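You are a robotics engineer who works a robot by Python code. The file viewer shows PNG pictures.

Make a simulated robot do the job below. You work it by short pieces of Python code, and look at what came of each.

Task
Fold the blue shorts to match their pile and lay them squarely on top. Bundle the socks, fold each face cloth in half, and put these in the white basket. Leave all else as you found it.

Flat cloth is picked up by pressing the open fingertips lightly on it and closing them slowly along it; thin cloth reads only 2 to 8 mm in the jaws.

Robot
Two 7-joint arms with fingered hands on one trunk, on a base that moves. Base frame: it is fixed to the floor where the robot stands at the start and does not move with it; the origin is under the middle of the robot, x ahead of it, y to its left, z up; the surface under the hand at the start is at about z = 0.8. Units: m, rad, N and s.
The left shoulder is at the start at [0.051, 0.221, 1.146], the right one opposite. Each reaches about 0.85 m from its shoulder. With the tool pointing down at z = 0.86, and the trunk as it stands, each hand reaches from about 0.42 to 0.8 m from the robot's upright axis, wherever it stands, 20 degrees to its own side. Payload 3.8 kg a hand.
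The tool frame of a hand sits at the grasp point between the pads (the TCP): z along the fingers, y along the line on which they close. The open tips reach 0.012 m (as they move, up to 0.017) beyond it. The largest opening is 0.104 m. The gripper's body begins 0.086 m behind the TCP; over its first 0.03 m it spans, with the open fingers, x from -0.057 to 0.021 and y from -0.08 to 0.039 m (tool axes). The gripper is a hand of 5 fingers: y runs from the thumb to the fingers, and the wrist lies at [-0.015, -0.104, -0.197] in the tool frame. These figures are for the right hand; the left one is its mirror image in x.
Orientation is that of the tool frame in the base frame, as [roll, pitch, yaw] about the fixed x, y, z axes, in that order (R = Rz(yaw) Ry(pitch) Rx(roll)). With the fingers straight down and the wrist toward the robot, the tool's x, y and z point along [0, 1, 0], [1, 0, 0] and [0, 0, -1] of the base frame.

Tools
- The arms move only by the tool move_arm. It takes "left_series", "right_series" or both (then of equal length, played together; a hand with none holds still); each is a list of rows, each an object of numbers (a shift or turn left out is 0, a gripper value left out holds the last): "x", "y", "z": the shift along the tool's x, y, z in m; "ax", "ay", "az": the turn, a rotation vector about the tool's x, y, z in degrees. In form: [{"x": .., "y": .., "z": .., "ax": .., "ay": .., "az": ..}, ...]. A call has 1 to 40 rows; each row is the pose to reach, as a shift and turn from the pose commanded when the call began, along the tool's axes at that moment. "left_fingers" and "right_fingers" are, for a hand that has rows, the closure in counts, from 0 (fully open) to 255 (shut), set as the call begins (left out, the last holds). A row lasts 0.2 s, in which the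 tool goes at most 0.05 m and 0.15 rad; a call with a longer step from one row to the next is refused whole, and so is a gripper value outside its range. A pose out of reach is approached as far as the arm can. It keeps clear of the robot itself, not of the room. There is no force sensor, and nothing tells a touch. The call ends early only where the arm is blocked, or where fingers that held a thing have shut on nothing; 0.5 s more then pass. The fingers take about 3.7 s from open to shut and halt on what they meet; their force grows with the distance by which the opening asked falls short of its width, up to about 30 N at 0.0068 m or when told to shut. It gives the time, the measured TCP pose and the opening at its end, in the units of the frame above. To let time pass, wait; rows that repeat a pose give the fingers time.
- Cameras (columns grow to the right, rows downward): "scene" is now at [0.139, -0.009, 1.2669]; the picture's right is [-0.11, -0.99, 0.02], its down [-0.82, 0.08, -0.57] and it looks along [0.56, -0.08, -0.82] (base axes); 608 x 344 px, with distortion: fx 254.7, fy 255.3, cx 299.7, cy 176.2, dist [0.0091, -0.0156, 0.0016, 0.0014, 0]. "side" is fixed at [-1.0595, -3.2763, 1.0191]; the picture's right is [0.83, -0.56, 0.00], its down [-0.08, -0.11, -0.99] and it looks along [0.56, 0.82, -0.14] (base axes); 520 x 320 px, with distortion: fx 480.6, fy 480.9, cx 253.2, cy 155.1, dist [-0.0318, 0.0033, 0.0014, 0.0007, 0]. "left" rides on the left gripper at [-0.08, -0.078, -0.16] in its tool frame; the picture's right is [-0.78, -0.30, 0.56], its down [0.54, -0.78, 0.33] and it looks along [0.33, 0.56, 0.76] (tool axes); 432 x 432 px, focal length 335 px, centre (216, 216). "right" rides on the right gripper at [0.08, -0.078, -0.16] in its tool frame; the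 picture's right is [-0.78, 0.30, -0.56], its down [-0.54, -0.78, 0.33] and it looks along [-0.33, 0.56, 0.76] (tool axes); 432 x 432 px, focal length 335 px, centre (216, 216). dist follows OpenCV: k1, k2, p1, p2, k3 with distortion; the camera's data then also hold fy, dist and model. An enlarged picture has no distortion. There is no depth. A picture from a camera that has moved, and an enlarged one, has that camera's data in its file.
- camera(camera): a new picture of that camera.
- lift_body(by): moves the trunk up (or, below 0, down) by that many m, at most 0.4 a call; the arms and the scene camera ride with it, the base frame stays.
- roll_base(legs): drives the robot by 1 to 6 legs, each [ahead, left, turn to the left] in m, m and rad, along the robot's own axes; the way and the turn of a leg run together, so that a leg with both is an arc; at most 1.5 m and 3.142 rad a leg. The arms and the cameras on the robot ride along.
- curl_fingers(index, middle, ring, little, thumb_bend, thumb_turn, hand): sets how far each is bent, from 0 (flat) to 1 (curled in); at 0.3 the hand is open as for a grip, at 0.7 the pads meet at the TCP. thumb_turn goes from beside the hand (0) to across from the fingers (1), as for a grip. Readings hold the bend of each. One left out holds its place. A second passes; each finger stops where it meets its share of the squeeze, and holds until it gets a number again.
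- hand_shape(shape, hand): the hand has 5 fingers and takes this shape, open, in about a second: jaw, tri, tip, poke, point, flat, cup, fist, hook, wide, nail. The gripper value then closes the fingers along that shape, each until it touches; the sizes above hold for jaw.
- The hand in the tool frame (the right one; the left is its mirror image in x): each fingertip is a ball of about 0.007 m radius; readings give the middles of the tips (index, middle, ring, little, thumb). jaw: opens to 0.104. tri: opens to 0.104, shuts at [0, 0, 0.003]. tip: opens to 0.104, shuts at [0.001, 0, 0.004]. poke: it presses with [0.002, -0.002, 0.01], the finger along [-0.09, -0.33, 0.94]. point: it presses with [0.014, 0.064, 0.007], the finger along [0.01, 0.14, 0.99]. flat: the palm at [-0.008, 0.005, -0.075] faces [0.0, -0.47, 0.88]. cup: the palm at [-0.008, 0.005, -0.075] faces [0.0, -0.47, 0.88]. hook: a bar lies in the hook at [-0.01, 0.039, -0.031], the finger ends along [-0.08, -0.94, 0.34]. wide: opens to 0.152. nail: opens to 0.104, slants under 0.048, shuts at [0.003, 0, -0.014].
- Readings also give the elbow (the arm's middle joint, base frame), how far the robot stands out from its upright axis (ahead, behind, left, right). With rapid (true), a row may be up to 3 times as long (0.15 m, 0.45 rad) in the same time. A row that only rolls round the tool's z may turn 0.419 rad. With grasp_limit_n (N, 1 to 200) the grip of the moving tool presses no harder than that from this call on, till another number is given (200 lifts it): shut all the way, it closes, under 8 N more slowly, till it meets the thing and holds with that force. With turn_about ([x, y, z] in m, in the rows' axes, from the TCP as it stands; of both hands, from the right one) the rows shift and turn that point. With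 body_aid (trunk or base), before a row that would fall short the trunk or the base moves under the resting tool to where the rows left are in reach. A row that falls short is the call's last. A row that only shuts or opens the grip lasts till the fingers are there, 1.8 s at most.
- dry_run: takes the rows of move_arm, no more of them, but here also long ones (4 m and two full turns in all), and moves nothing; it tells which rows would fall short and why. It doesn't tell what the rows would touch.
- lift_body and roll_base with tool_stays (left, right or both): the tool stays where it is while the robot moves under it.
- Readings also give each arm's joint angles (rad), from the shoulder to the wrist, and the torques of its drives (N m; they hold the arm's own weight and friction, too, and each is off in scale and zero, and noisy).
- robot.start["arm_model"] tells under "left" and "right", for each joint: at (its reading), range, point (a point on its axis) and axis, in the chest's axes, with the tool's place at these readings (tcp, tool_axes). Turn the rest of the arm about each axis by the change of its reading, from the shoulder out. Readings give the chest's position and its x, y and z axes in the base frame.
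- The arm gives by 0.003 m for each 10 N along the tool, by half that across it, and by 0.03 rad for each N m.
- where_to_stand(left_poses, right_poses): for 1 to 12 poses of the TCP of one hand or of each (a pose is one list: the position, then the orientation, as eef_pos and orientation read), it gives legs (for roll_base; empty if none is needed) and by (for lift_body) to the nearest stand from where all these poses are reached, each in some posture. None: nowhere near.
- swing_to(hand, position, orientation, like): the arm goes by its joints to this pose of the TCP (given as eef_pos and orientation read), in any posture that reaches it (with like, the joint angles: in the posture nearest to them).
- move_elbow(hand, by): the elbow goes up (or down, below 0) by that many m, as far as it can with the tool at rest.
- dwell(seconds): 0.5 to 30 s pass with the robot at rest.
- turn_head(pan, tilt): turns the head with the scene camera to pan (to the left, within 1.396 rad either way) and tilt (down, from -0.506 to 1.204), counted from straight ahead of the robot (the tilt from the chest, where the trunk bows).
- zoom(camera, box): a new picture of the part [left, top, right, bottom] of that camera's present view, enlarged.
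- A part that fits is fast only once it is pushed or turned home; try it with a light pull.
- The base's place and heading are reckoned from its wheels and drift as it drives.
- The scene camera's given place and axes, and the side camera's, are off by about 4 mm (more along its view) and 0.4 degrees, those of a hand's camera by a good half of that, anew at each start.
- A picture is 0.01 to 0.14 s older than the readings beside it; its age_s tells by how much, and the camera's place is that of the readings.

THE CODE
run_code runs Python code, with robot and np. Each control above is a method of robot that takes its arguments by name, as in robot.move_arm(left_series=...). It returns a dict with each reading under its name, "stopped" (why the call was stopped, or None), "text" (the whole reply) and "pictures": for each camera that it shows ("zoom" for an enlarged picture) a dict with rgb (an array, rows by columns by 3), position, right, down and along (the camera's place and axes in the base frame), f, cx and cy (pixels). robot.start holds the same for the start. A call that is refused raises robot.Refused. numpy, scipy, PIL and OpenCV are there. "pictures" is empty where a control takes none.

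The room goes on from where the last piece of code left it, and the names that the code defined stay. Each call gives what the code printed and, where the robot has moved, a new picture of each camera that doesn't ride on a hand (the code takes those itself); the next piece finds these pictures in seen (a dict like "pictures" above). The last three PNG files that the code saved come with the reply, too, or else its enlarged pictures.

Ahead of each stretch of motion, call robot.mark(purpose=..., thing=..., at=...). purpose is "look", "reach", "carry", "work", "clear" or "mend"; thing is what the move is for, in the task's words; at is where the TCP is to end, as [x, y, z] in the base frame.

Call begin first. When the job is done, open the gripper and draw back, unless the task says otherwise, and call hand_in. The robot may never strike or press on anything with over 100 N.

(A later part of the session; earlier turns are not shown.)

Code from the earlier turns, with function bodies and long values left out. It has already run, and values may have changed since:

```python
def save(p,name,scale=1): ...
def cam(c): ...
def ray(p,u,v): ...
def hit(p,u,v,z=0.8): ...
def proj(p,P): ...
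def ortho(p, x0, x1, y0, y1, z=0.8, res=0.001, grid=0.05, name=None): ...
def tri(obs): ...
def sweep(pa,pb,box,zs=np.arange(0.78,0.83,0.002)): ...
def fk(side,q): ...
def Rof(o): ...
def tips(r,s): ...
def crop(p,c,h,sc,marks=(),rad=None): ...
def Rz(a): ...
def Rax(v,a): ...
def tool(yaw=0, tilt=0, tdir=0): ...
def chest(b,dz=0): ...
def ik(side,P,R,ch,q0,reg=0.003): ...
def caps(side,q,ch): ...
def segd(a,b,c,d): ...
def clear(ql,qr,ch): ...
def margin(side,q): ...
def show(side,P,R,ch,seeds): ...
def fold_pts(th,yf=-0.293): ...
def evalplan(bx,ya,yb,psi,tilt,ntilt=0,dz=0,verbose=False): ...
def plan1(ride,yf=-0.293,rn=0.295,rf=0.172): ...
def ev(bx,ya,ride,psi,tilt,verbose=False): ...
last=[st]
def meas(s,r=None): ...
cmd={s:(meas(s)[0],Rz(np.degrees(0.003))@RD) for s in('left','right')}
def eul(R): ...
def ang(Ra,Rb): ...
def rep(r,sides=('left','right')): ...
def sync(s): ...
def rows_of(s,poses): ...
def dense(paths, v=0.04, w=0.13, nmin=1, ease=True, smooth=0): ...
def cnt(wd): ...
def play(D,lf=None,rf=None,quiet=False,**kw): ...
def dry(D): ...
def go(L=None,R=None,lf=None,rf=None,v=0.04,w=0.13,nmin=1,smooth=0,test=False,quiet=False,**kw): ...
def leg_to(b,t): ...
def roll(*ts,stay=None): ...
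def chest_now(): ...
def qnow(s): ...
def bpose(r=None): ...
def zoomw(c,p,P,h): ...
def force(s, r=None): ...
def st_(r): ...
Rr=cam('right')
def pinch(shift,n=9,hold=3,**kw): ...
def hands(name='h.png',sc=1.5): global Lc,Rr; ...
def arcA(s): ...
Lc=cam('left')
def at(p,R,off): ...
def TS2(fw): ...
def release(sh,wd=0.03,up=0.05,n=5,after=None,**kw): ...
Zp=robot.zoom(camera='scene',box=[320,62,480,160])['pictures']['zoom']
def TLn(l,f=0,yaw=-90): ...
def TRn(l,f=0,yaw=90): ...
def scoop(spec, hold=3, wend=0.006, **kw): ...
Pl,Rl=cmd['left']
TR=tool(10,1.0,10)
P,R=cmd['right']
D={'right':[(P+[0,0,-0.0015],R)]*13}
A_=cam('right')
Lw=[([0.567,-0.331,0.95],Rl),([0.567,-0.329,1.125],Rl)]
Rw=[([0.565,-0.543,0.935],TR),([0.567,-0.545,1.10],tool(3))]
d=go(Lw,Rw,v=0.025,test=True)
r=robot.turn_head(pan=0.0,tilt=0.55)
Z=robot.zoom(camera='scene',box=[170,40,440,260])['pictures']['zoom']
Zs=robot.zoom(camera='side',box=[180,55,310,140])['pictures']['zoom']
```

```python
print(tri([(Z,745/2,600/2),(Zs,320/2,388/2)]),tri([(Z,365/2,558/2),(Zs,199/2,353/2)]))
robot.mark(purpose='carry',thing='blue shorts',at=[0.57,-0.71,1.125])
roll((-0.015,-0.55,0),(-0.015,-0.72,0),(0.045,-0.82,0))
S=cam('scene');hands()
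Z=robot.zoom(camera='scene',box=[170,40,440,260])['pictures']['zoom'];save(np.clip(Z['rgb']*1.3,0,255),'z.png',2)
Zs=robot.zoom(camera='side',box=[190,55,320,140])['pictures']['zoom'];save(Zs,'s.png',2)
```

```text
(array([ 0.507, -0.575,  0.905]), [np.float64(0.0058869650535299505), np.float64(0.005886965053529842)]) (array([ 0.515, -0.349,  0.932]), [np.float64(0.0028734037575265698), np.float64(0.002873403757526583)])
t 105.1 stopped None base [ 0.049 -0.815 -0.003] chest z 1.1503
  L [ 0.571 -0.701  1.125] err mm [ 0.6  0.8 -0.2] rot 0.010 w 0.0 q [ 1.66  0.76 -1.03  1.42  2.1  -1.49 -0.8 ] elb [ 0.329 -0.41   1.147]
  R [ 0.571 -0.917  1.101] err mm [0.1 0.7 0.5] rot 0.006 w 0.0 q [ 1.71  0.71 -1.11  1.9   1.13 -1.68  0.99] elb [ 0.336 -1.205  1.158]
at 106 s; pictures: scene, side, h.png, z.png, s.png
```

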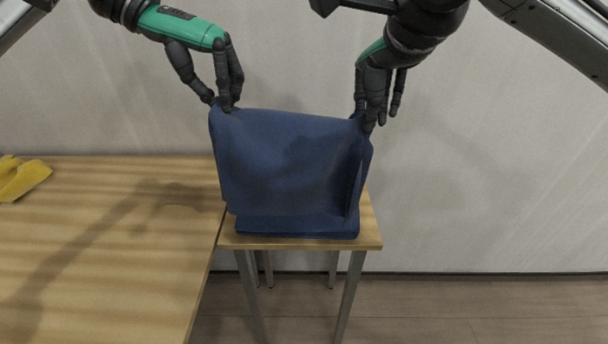

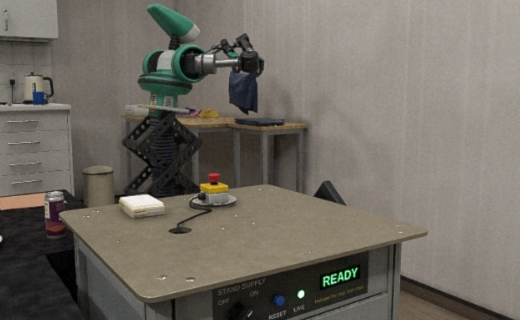

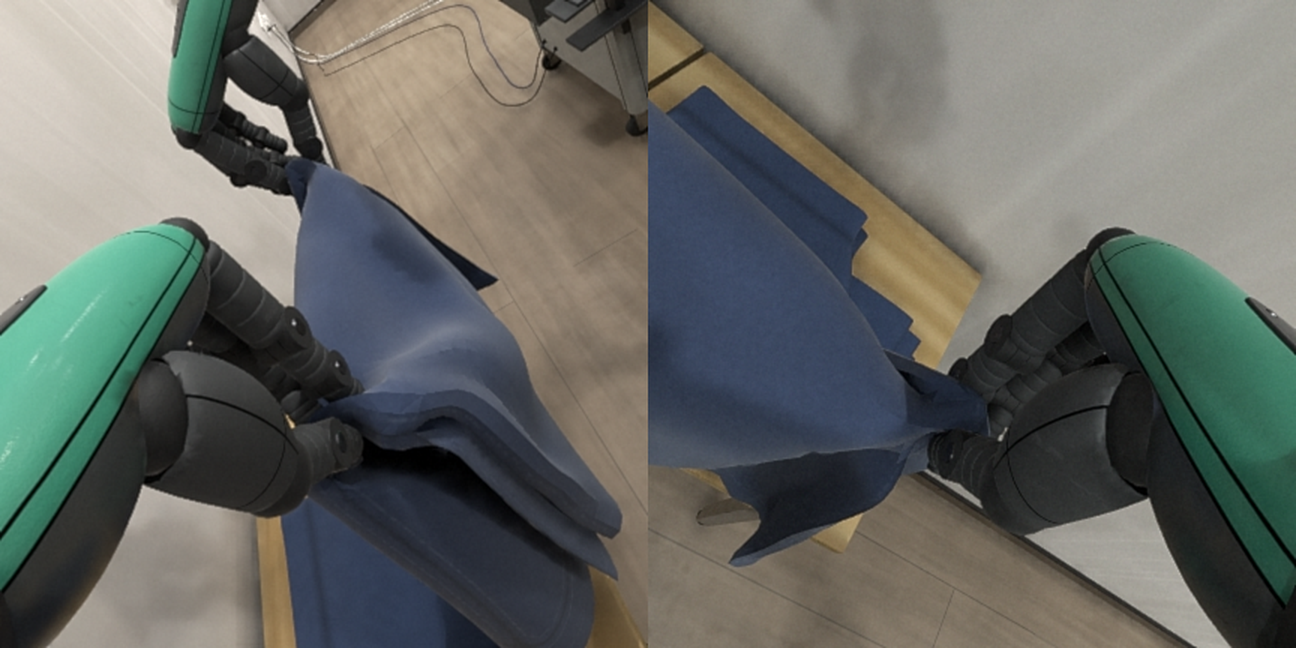

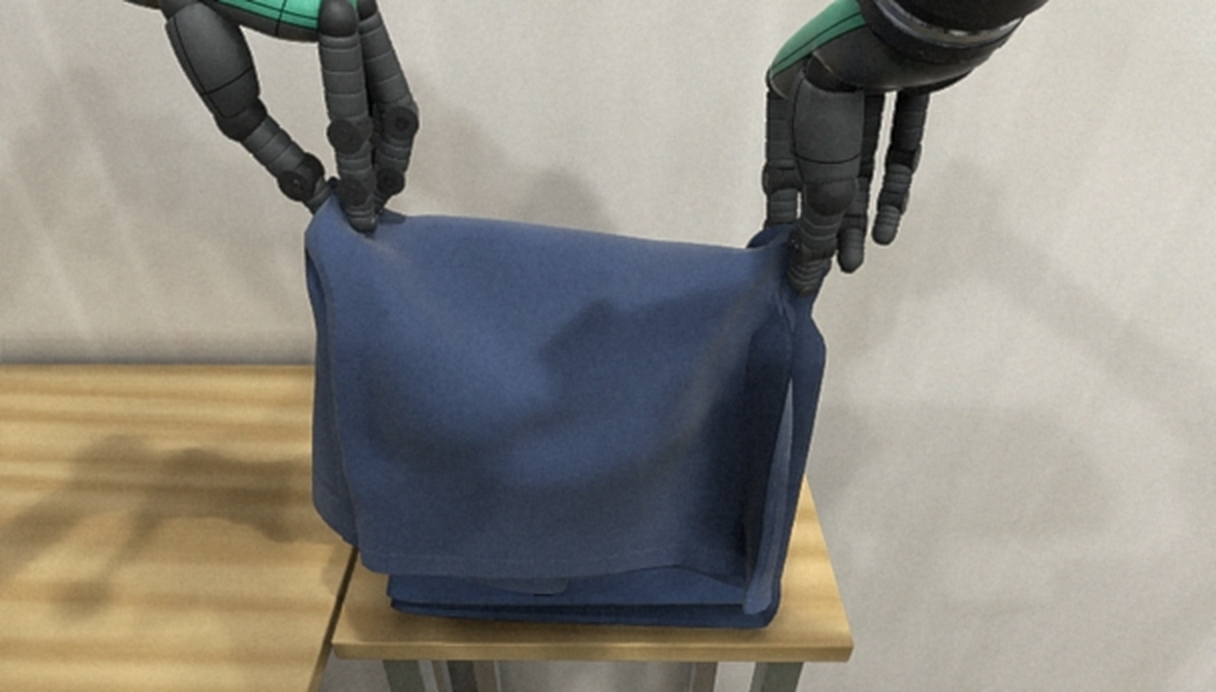

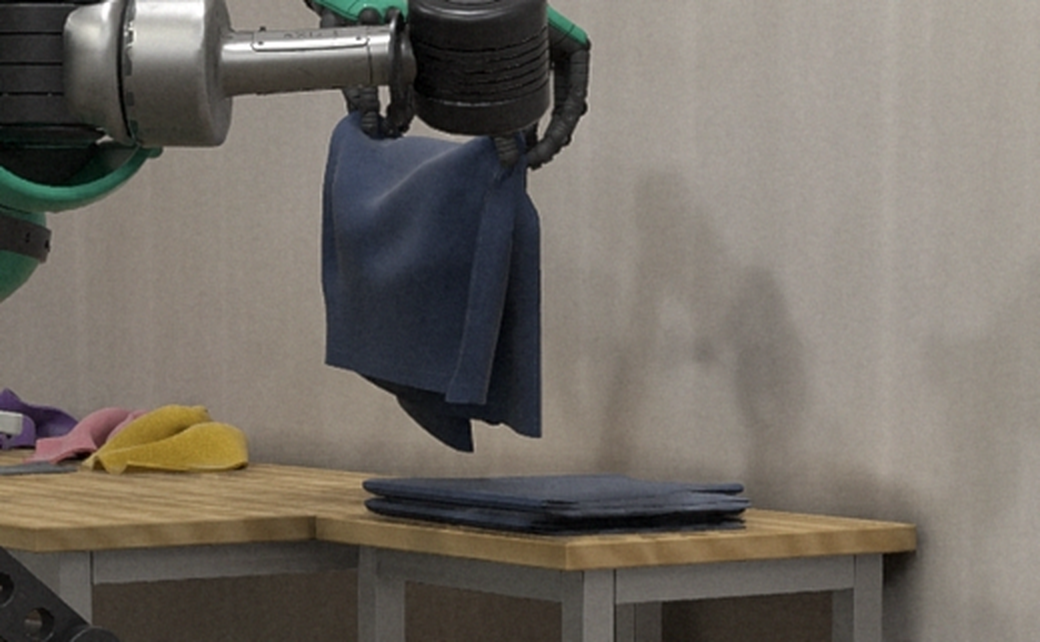

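```python
print('pile near corners',hit(Z,388/2,580/2,0.83),hit(Z,392/2,607/2,0.805),hit(Z,770/2,622/2,0.805),'table',hit(Z,333/2,645/2,0.8),hit(Z,851/2,648/2,0.8))
print('before',hit(Zp,325/2,585/2,0.83),hit(Zp,315/2,620/2,0.805),hit(Zp,1062/2,578/2,0.805))
print('waist corners by right cam',hit(Rr,(703-648)/1.5,87/1.5,0.84),hit(Rr,(866-648)/1.5,213/1.5,0.838))
def lay(x,z,dy,f,dzr=0,dxr=0.0): return ([x,-0.692+dy,z],TLn(12,f)),([x+dxr,-0.910+dy,z+dzr],tool(2,f*0.9,0))
K=[lay(0.68,1.125,-0.025,20,-0.015),lay(0.775,1.10,-0.035,36,-0.005),lay(0.785,1.075,-0.035,38),lay(0.778,1.035,-0.035,38),lay(0.77,1.015,-0.03,38),lay(0.745,0.995,0.012,38),
   lay(0.69,0.96,0.008,39,0,0.003),lay(0.63,0.915,0.002,40,0,0.008),lay(0.59,0.88,0,40,0,0.012),lay(0.573,0.862,0,40,0,0.012)]
d=go([k[0] for k in K],[k[1] for k in K],v=0.025,test=True)
```

```text
pile near corners [ 0.579 -0.665  0.83 ] [ 0.574 -0.665  0.805] [ 0.56  -0.944  0.805] table [ 0.544 -0.628  0.8  ] [ 0.541 -0.999  0.8  ]
before [ 0.569 -0.667  0.83 ] [ 0.575 -0.671  0.805] [ 0.557 -0.944  0.805]
waist corners by right cam [ 0.834 -0.664  0.84 ] [ 0.839 -0.847  0.838]
24 rows: every row is in reach
left fingertips at the last pose, as now bent (base frame): [[0.569, -0.694, 0.856], [0.582, -0.695, 0.867], [0.593, -0.69, 0.88], [0.596, -0.689, 0.899], [0.577, -0.679, 0.86]]
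right fingertips at the last pose, as now bent (base frame): [[0.59, -0.9, 0.862], [0.59, -0.919, 0.86], [0.586, -0.935, 0.864], [0.581, -0.95, 0.874], [0.576, -0.908, 0.853]]
at 109 s; pictures: scene, side
```

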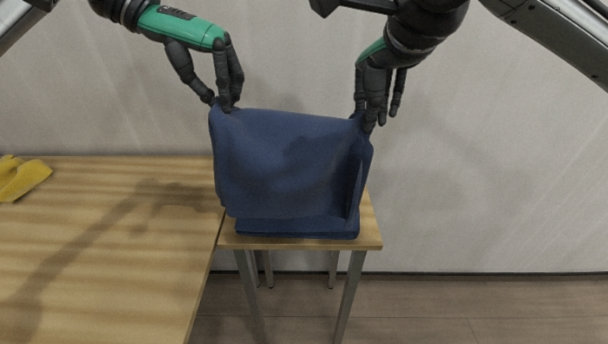

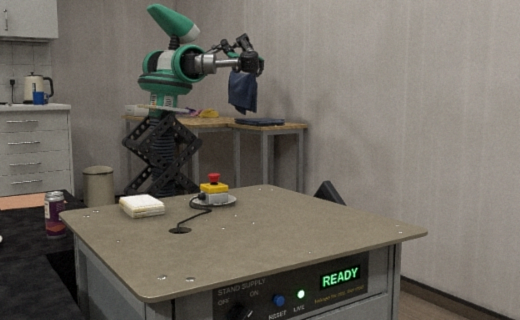

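```python
def lay(x,z,dy,f,dzr=0,dxr=0.0): return ([x,-0.697+dy,z],TLn(12,f)),([x+dxr,-0.916+dy,z+dzr],tool(2,f*0.9,0))
K=[lay(0.68,1.125,-0.018,20,-0.012),lay(0.765,1.115,-0.03,34,-0.003),lay(0.785,1.095,-0.03,38)]
robot.mark(purpose='carry',thing='blue shorts',at=K[-1][0][0])
go([k[0] for k in K],[k[1] for k in K],v=0.022,smooth=1)
def look3(box=[190,60,420,260],sb=[215,60,325,140]):
    global S,Z,Zs
    S=cam('scene');hands()
    Z=robot.zoom(camera='scene',box=box)['pictures']['zoom'];save(np.clip(Z['rgb']*1.3,0,255),'z.png',2)
    Zs=robot.zoom(camera='side',box=sb)['pictures']['zoom'];save(np.clip(Zs['rgb']*1.3,0,255),'s.png',2)
look3()
```

```text
t 112.3 stopped None base [ 0.048 -0.813 -0.002] chest z 1.1502
  L [ 0.784 -0.723  1.093] err mm [-0.8  4.2 -1.8] rot 0.009 w 0.0 q [ 1.66  0.36 -1.    0.74  1.83 -1.15 -1.62] elb [ 0.382 -0.514  1.146]
  R [ 0.784 -0.941  1.097] err mm [-0.7  4.7  1.9] rot 0.011 w 0.0 q [ 1.59  0.61 -1.24  1.48  0.48 -0.98  0.98] elb [ 0.352 -1.179  1.123]
at 113 s; pictures: scene, side, h.png, z.png, s.png
```

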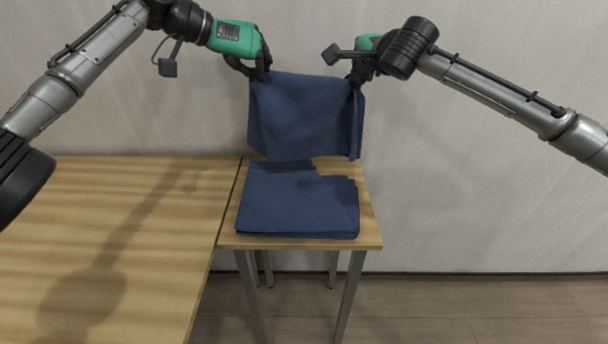

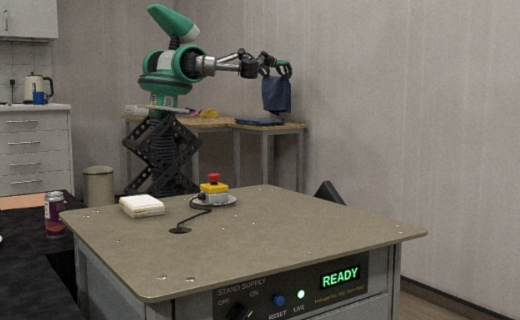

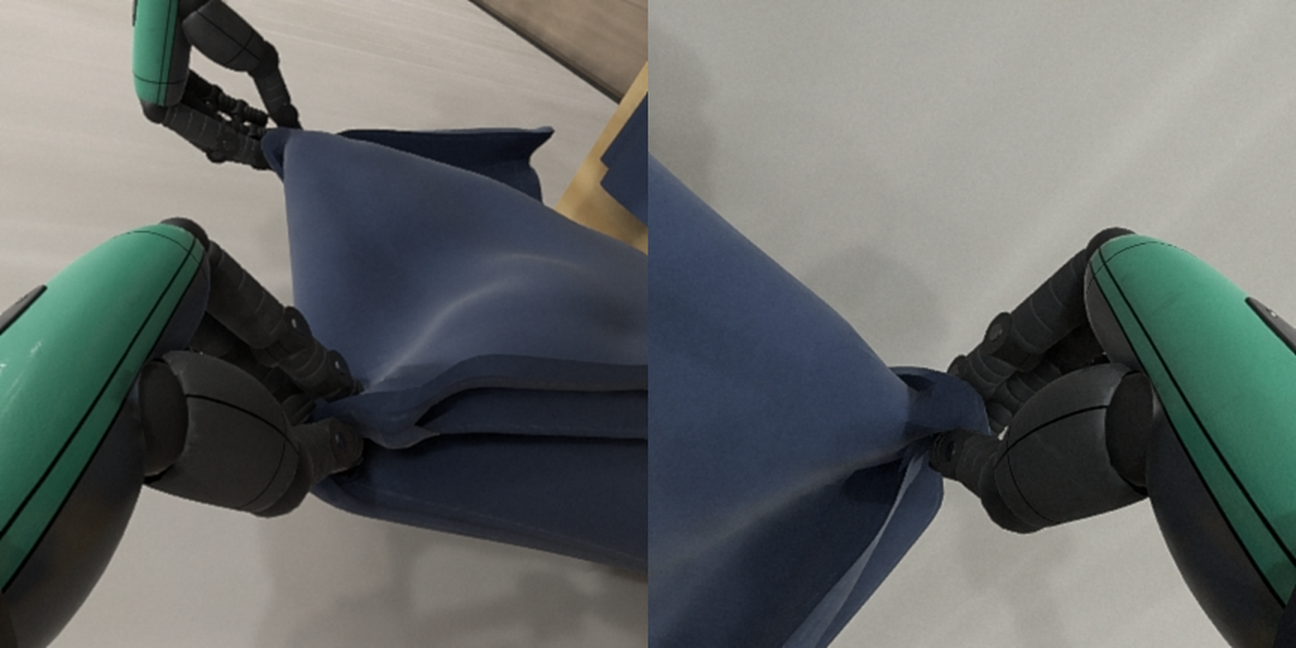

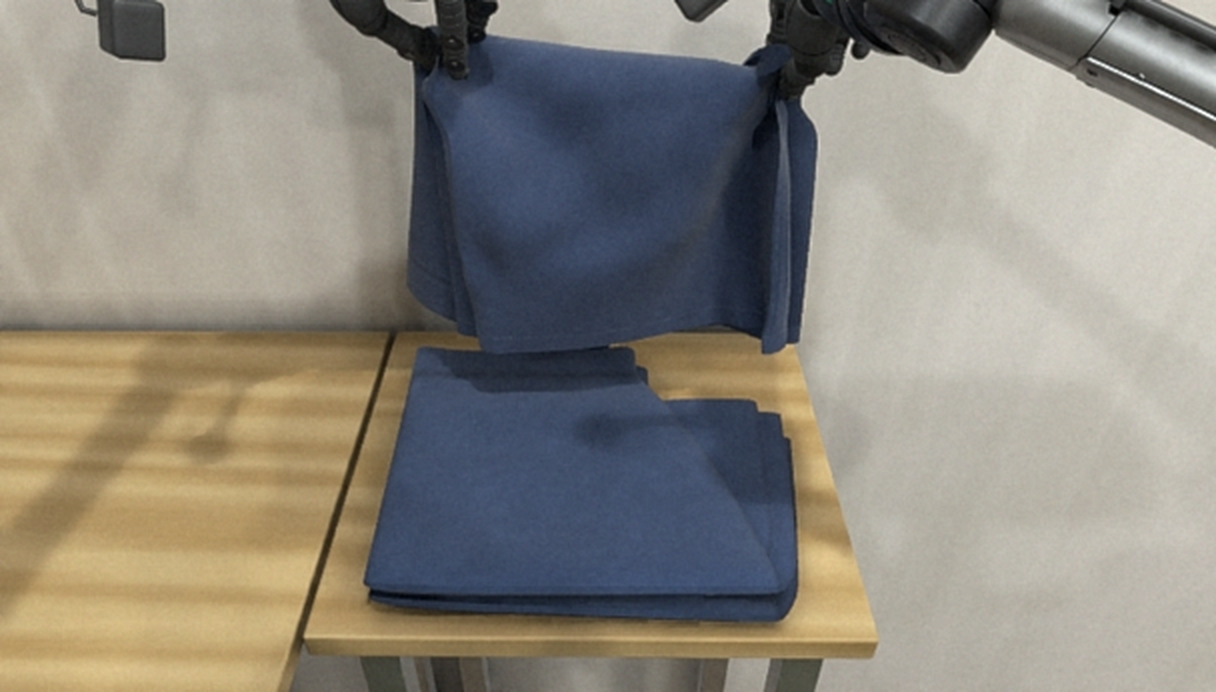

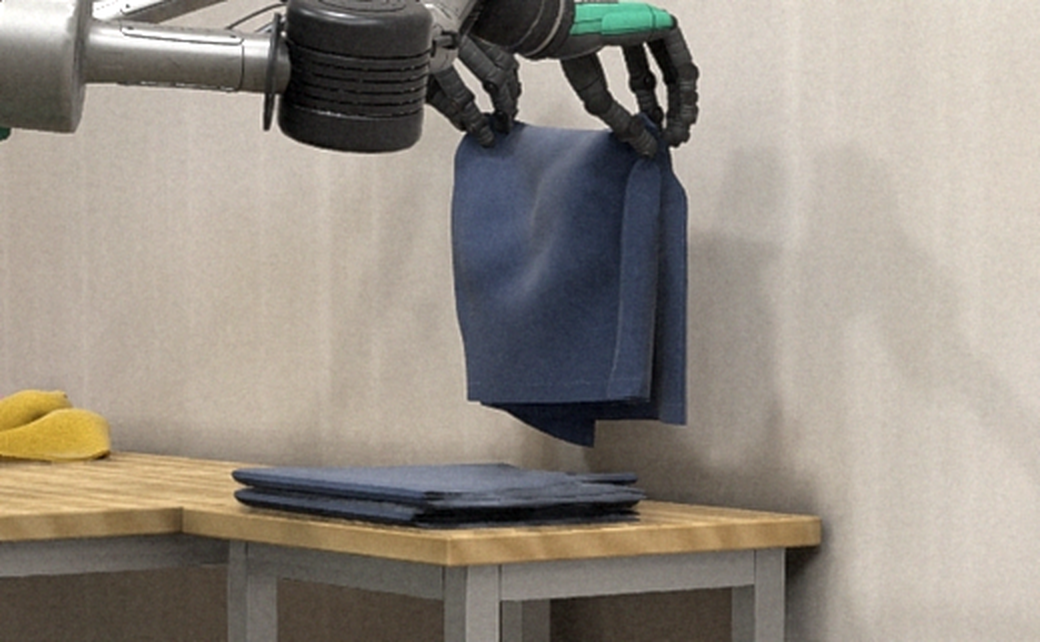

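```python
for n,a,b in(('hem L',(487,350),(468,400)),('flap tip',(768,352),(607,400)),('inner leg R',(797,342),(685,423)),('waist R',(606,347),(592,446)),('pile far R',(632,349),(634,474))):
    print(n,tri([(Z,a[0]/2,a[1]/2),(Zs,b[0]/2,b[1]/2)]))
print(tri([(Z,768/2,352/2),(Lc,553/1.5,129/1.5)]))
print([hit(Z,u/2,v/2,z) for u,v,z in((418,349,0.836),(632,349,0.836),(366,582,0.832),(780,590,0.83),(755,401,0.822),(780,413,0.815))])
```

```text
hem L (array([ 0.753, -0.735,  0.884]), [np.float64(0.003270309756941776), np.float64(0.0032703097569420363)])
flap tip (array([ 0.734, -0.948,  0.893]), [np.float64(0.0008397072147635715), np.float64(0.0008397072147635702)])
inner leg R (array([ 0.78 , -0.982,  0.873]), [np.float64(0.004263292063819915), np.float64(0.004263292063819642)])
waist R (array([ 0.807, -0.829,  0.848]), [np.float64(0.0043824909132341916), np.float64(0.004382490913234273)])
pile far R (array([ 0.832, -0.852,  0.827]), [np.float64(0.003644328128971813), np.float64(0.003644328128971738)])
(array([ 0.732, -0.947,  0.892]), [np.float64(0.0011261031016370257), np.float64(0.001126103101636914)])
[array([ 0.815, -0.666,  0.836]), array([ 0.814, -0.85 ,  0.836]), array([ 0.566, -0.668,  0.832]), array([ 0.561, -0.936,  0.83 ]), array([ 0.761, -0.95 ,  0.822]), array([ 0.754, -0.97 ,  0.815])]
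at 113 s; pictures: none, as the robot has not moved
```

```python
K=[lay(0.822,1.085,-0.025,47),lay(0.822,1.042,-0.025,48),lay(0.812,1.02,-0.02,47),lay(0.785,1.003,0.015,45),lay(0.72,0.972,0.012,42)]
K2=[lay(0.65,0.928,0.004,40,0,0.006),lay(0.60,0.885,0,40,0,0.01),lay(0.58,0.864,0,40,0,0.012)]
d=go([k[0] for k in K+K2],[k[1] for k in K+K2],v=0.02,test=True)
if 'every row is in reach' in d['text']:
    robot.mark(purpose='carry',thing='blue shorts',at=K2[-1][0][0])
    go([k[0] for k in K],[k[1] for k in K],v=0.016,smooth=1)
    look3([190,80,420,260],[215,70,325,140])
```

```text
22 rows: every row is in reach
left fingertips at the last pose, as now bent (base frame): [[0.576, -0.699, 0.858], [0.592, -0.699, 0.87], [0.6, -0.695, 0.882], [0.604, -0.694, 0.901], [0.584, -0.684, 0.862]]
right fingertips at the last pose, as now bent (base frame): [[0.598, -0.906, 0.863], [0.597, -0.925, 0.863], [0.593, -0.941, 0.866], [0.588, -0.956, 0.876], [0.584, -0.915, 0.855]]
t 118.2 stopped None base [ 0.047 -0.813 -0.002] chest z 1.1512
  L [ 0.719 -0.682  0.971] err mm [-1.5  3.2 -0.9] rot 0.009 w 0.0 q [ 1.26  0.74 -0.98  1.36  1.83 -0.88 -1.61] elb [ 0.314 -0.413  1.06 ]
  R [ 0.72  -0.9    0.974] err mm [-0.1  3.6  1.6] rot 0.008 w 0.0 q [ 1.29  0.65 -1.29  1.76  0.01 -1.06  1.31] elb [ 0.327 -1.189  1.05 ]
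at 118 s; pictures: scene, side, h.png, z.png, s.png
```

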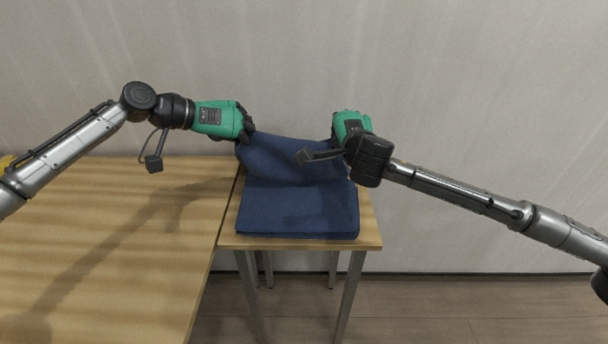

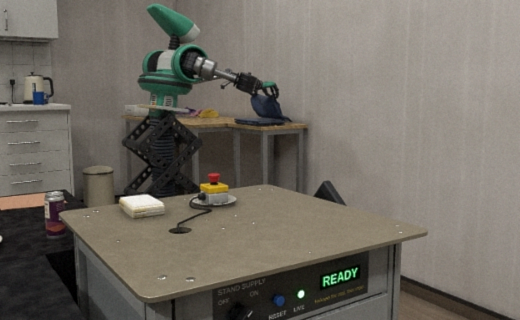

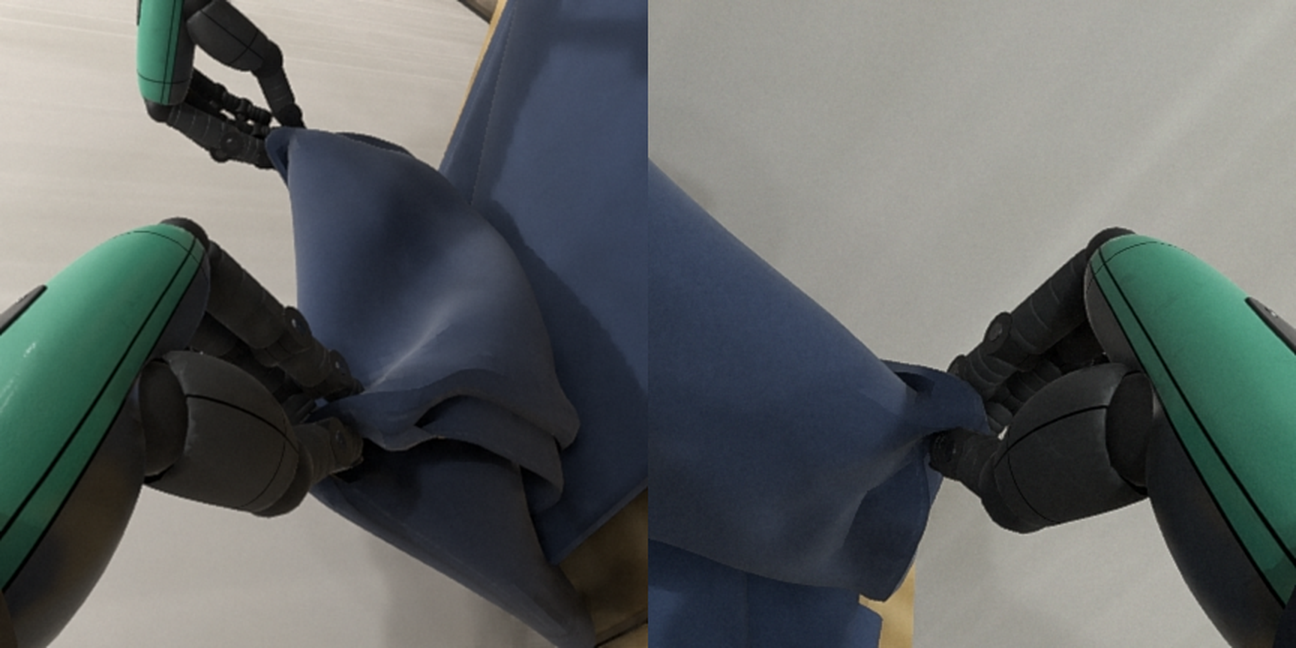

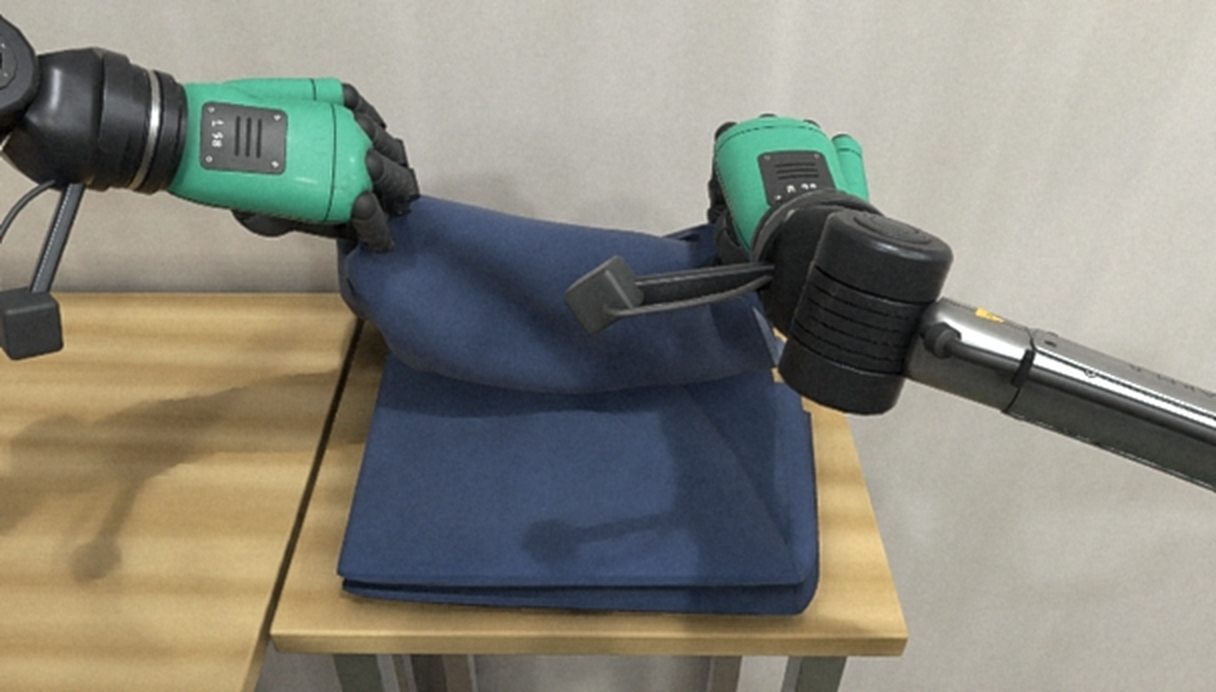

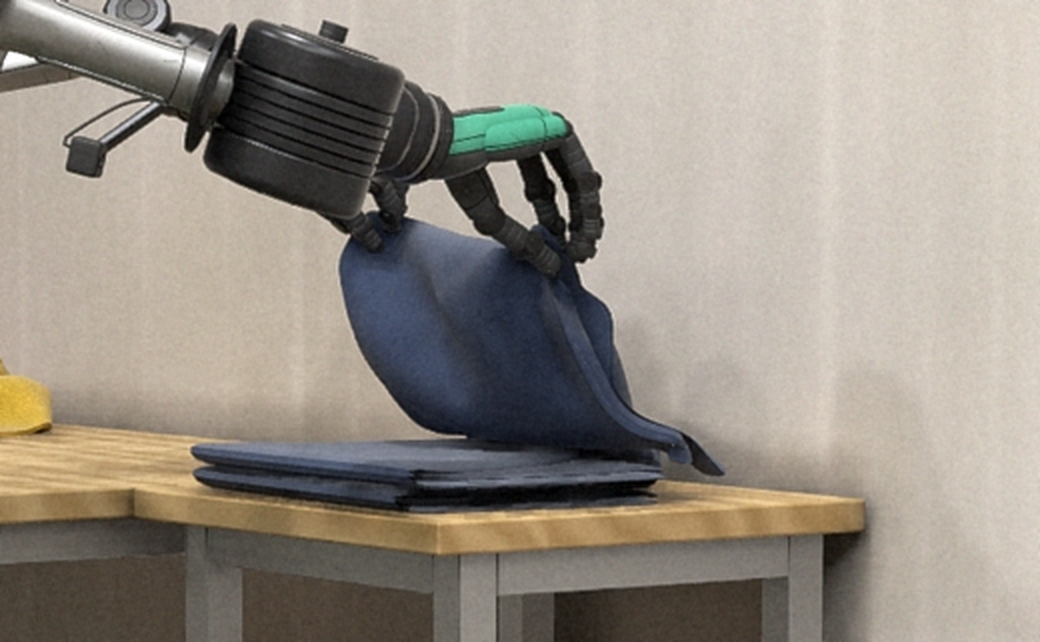

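```python
K2=[lay(0.65,0.932,0.002,40,0,0.006),lay(0.60,0.888,-0.002,40,0,0.01),lay(0.58,0.866,-0.002,40,0,0.012)]
go([k[0] for k in K2],[k[1] for k in K2],v=0.018,smooth=1)
look3([190,110,420,270],[215,85,315,140])
```

```text
t 121.0 stopped None base [ 0.047 -0.813 -0.002] chest z 1.1509
  L [ 0.578 -0.697  0.866] err mm [-2.1  2.   0.4] rot 0.010 w 0.0 q [ 0.94  1.08 -1.07  1.92  1.7  -0.53 -1.44] elb [ 0.224 -0.347  1.043]
  R [ 0.593 -0.916  0.868] err mm [0.8 2.3 1.5] rot 0.008 w 0.0 q [ 1.02  0.85 -1.42  2.11 -0.3  -1.21  1.53] elb [ 0.265 -1.235  1.011]
at 121 s; pictures: scene, side, h.png, z.png, s.png
```

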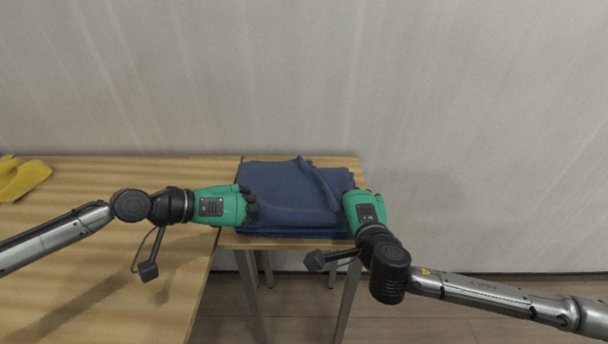

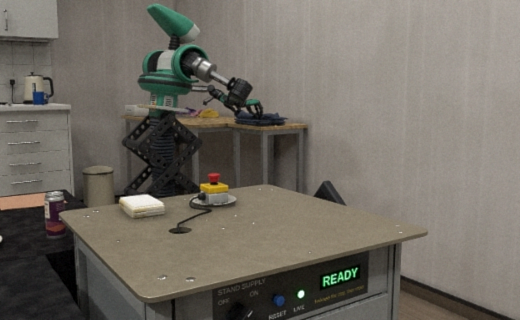

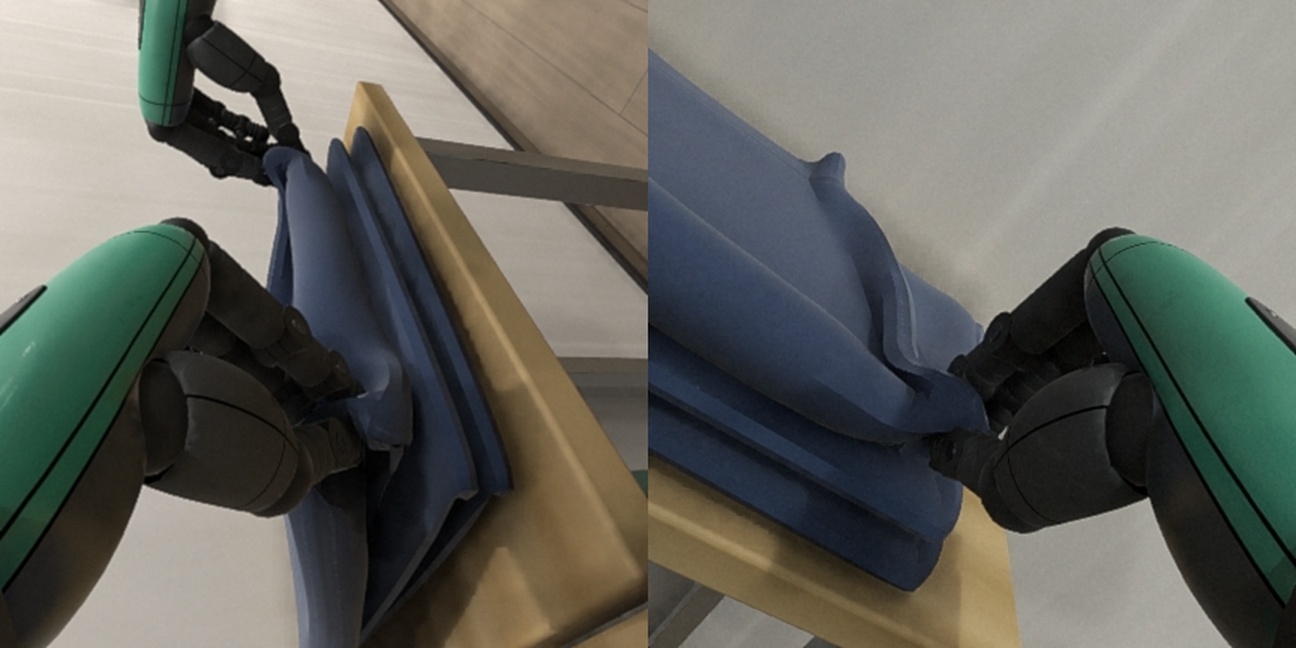

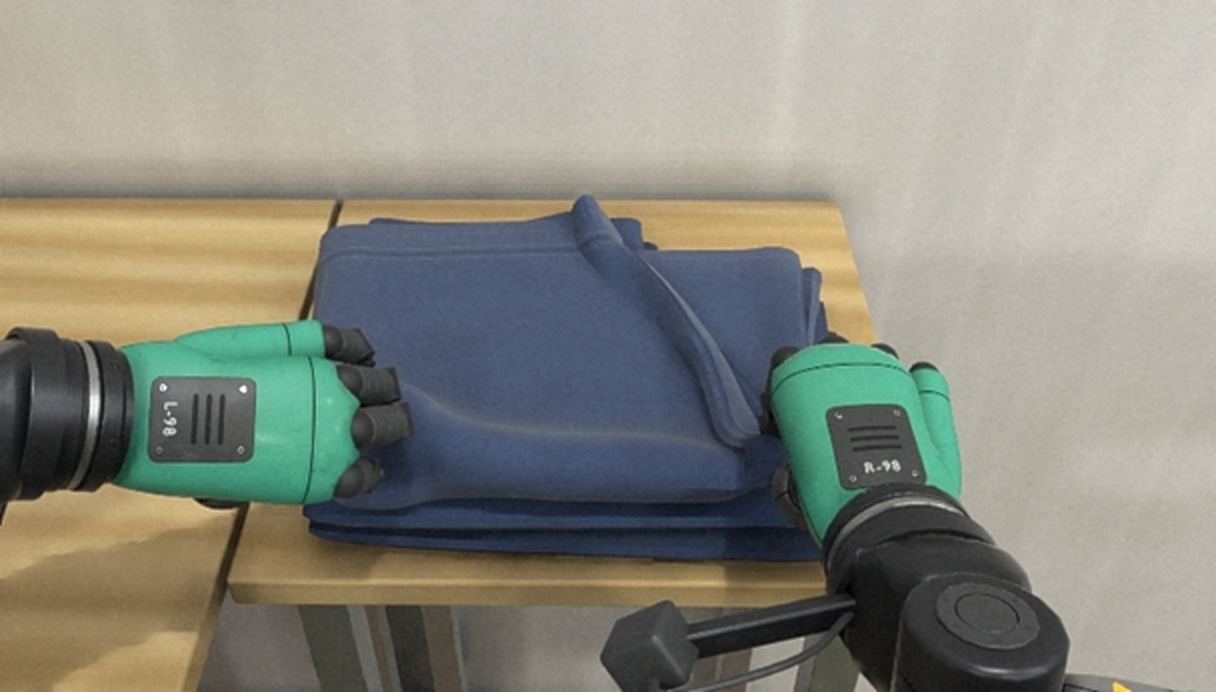

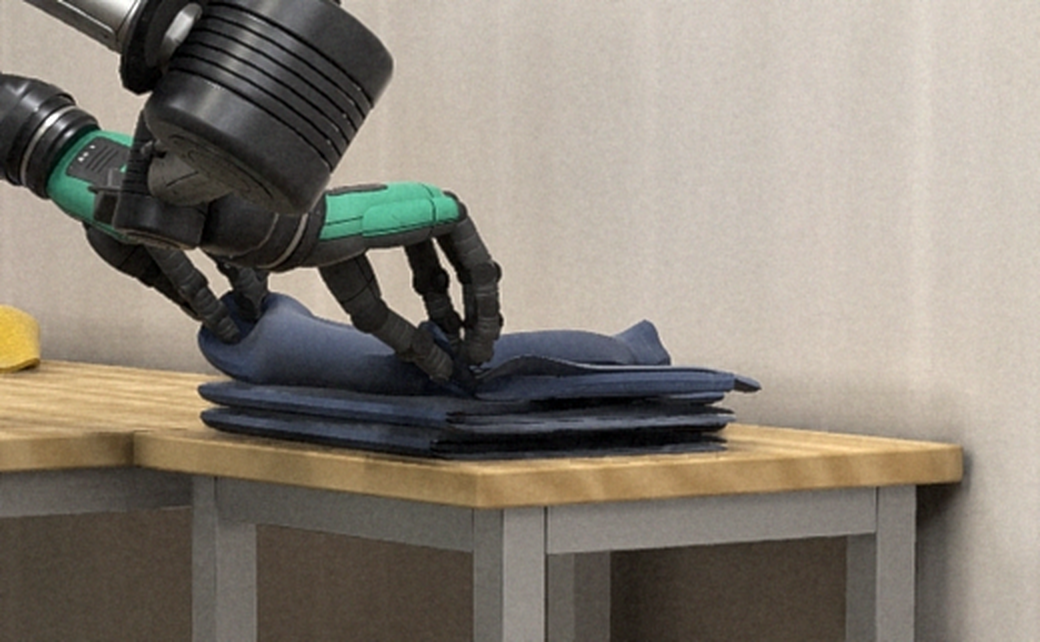

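```python
Pl,Rl=cmd['left'];Pr,Rq=cmd['right']
robot.mark(purpose='clear',thing='blue shorts',at=(Pl+[-0.05,0.06,0.08]).tolist())
r=release({'left':Rl@[0,-0.010,0],'right':Rq@[0,0.012,0]},wd=0.034,up=0.075,n=6,after={'left':[-0.05,0.05,0],'right':[-0.04,-0.03,0]})
look3([190,110,420,270],[215,85,315,140])
ortho(Z,0.5,0.9,-1.02,-0.6,z=0.85,res=0.0005,name='h.png');
```

```text
t 123.6 stopped None base [ 0.048 -0.813 -0.003] chest z 1.1504
  L [ 0.529 -0.637  0.94 ] err mm [-1.8  2.3  0.1] rot 0.010 w 0.0363 q [ 0.95  1.42 -0.97  2.14  2.   -0.56 -1.55] elb [ 0.16  -0.307  1.11 ]
  R [ 0.562 -0.946  0.95 ] err mm [0.4 1.8 1.6] rot 0.009 w 0.0347 q [ 1.12  1.04 -1.33  2.37 -0.09 -1.28  1.44] elb [ 0.244 -1.272  1.055]
at 124 s; pictures: scene, side, z.png, s.png, h.png
```

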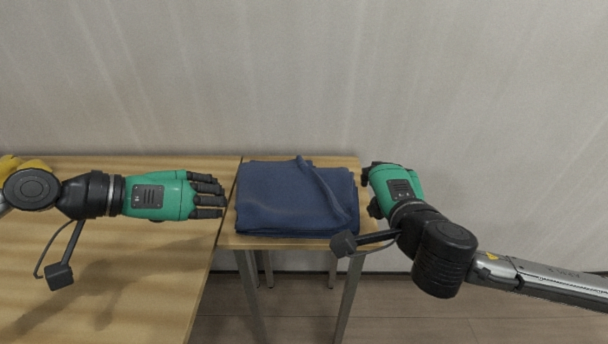

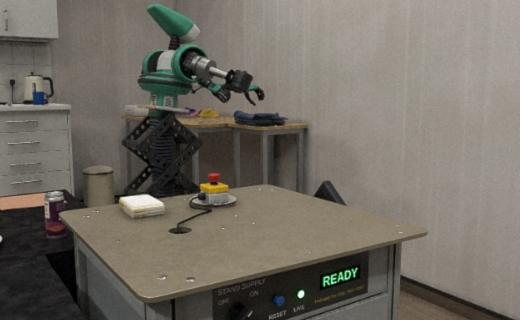

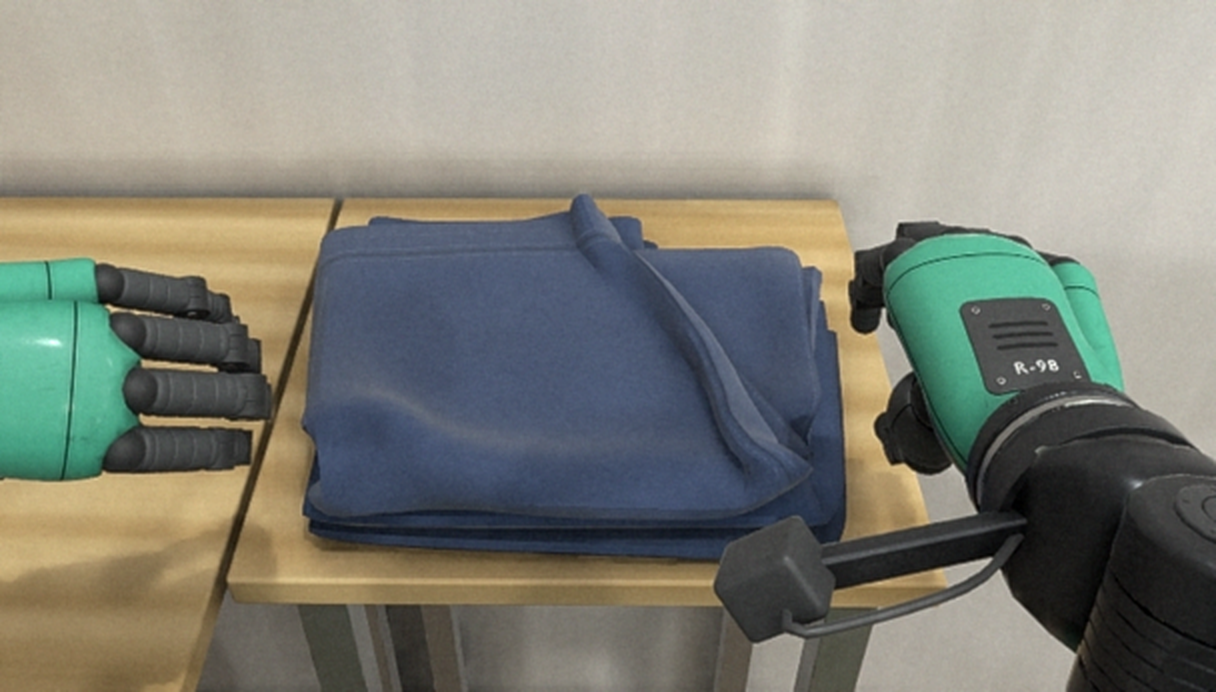

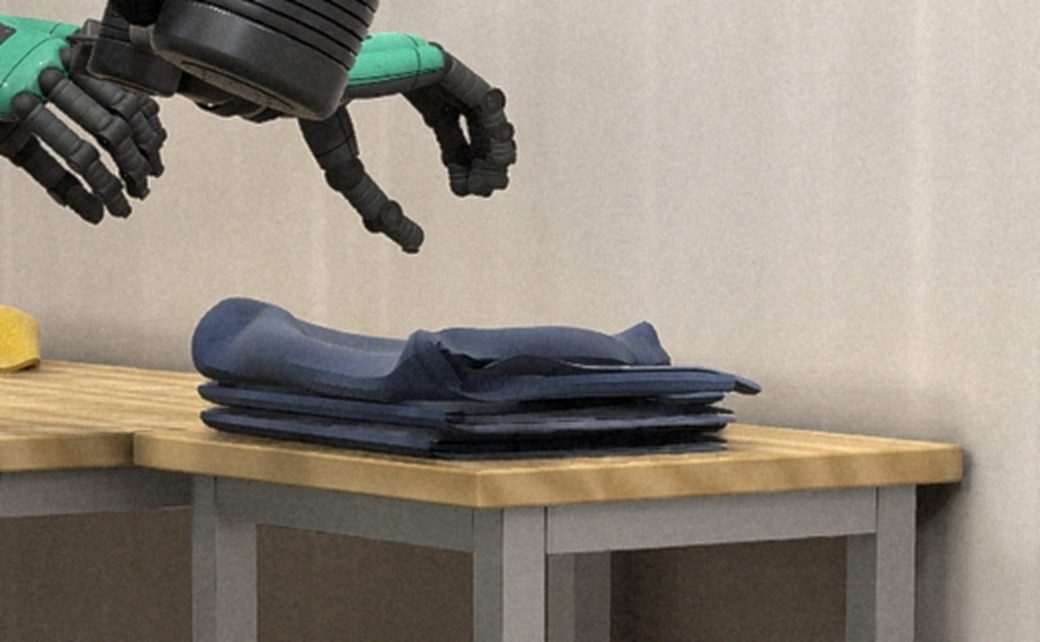

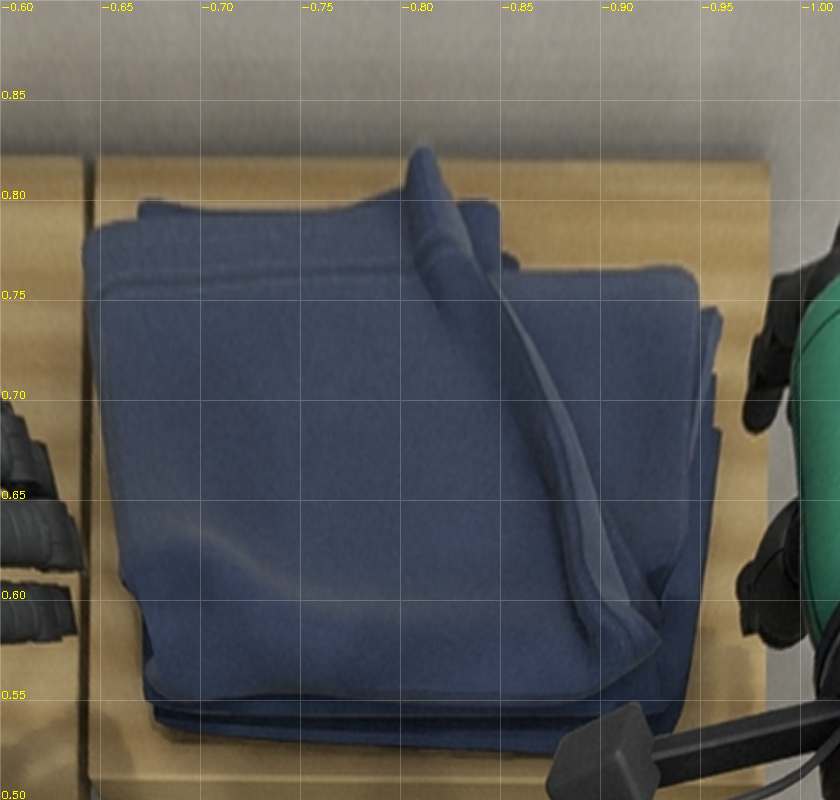

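```python
Z_on=Z
Lw=[([0.66,-0.635,0.93],TLn(14,38)),([0.765,-0.650,0.895],TLn(16,35))]
d=go(Lw,None,test=True,smooth=1)
if 'every row is in reach' in d['text']:
    robot.mark(purpose='mend',thing='blue shorts',at=Lw[-1][0])
    go(Lw,None,lf=cnt(0.036),smooth=1)
    Lc=cam('left');save(np.clip(Lc['rgb']*1.3,0,255),'l.png',2)
```

```text
8 rows: every row is in reach
left fingertips at the last pose, as now bent (base frame): [[0.757, -0.671, 0.893], [0.77, -0.671, 0.904], [0.783, -0.671, 0.915], [0.787, -0.669, 0.934], [0.768, -0.623, 0.886]]
t 125.7 stopped None base [ 0.047 -0.813 -0.002] chest z 1.1499
  L [ 0.762 -0.647  0.895] err mm [-2.5  3.2 -0.3] rot 0.007 w 0.038 q [ 1.31  0.49 -0.95  0.72  2.02 -1.11 -2.01] elb [ 0.353 -0.477  1.054]
at 126 s; pictures: scene, side, l.png
```

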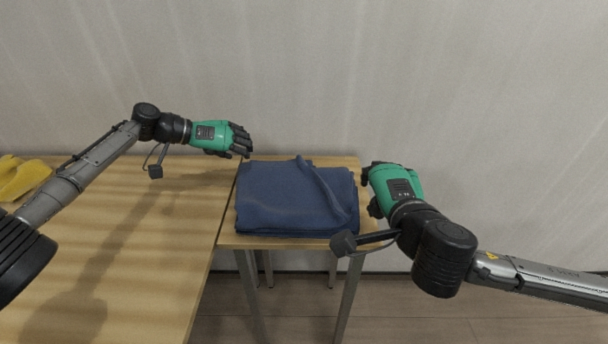

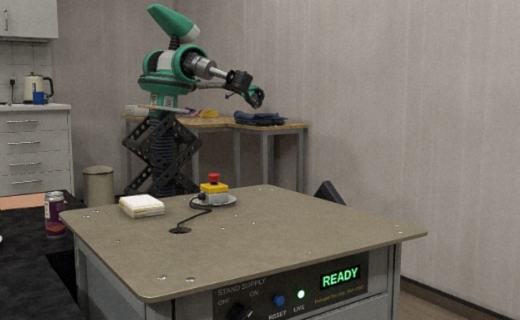

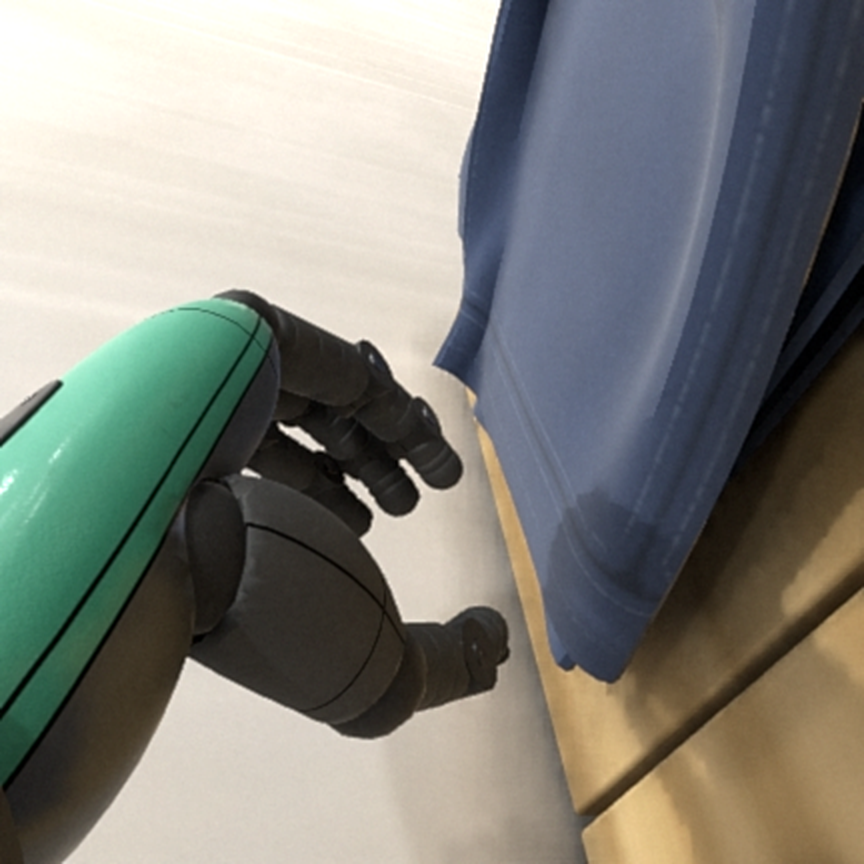

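```python
print(tri([(Z_on,322/2,236/2),(Lc,612/2,680/2)]))
print(tri([(Z_on,316/2,264/2),(Lc,655/2,612/2)]))
print('top of loop',tri([(Z_on,345/2,256/2),(Lc,572/2,545/2)]))
print('pile corner',tri([(Z_on,371/2,220/2),(Lc,566/2,668/2)]))
print('upturned corner',tri([(Z_on,582/2,196/2),(Lc,434/2,365/2)]))
```

```text
(array([ 0.803, -0.633,  0.827]), [np.float64(0.002869863534411743), np.float64(0.0028698635344119013)])
(array([ 0.768, -0.636,  0.83 ]), [np.float64(0.0034788443516524103), np.float64(0.0034788443516521233)])
top of loop (array([ 0.763, -0.658,  0.847]), [np.float64(0.002106251193467734), np.float64(0.0021062511934675458)])
pile corner (array([ 0.84 , -0.66 ,  0.816]), [np.float64(0.0003035217006743692), np.float64(0.0003035217006745136)])
upturned corner (array([ 0.807, -0.811,  0.862]), [np.float64(0.00044560875611530763), np.float64(0.0004456087561155576)])
at 126 s; pictures: none, as the robot has not moved
```

```python
TC=TLn(24,33,-68)
ip=np.array([-0.004,0.0265,0.004])
W=[at([0.768,-0.664,0.872],TC,ip),at([0.770,-0.666,0.850],TC,ip)]
Pe=W[-1][0]+TC@[0,0.016,0]
d=go(W+[(Pe,TC),(Pe+[0.02,-0.025,0.008],TC)],None,test=True)
print(W[-1][0],W[-1][0]+TC@[0,-0.0265,0.003],W[-1][0]+TC@[-0.08,-0.078,-0.16])
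```

```text
6 rows: every row is in reach
left fingertips at the last pose, as now bent (base frame): [[0.788, -0.7, 0.864], [0.801, -0.695, 0.873], [0.812, -0.687, 0.883], [0.816, -0.677, 0.9], [0.788, -0.655, 0.84]]
[ 0.769 -0.641  0.841] [ 0.769 -0.619  0.825] [ 0.602 -0.544  0.869]
at 126 s; pictures: scene, side
```

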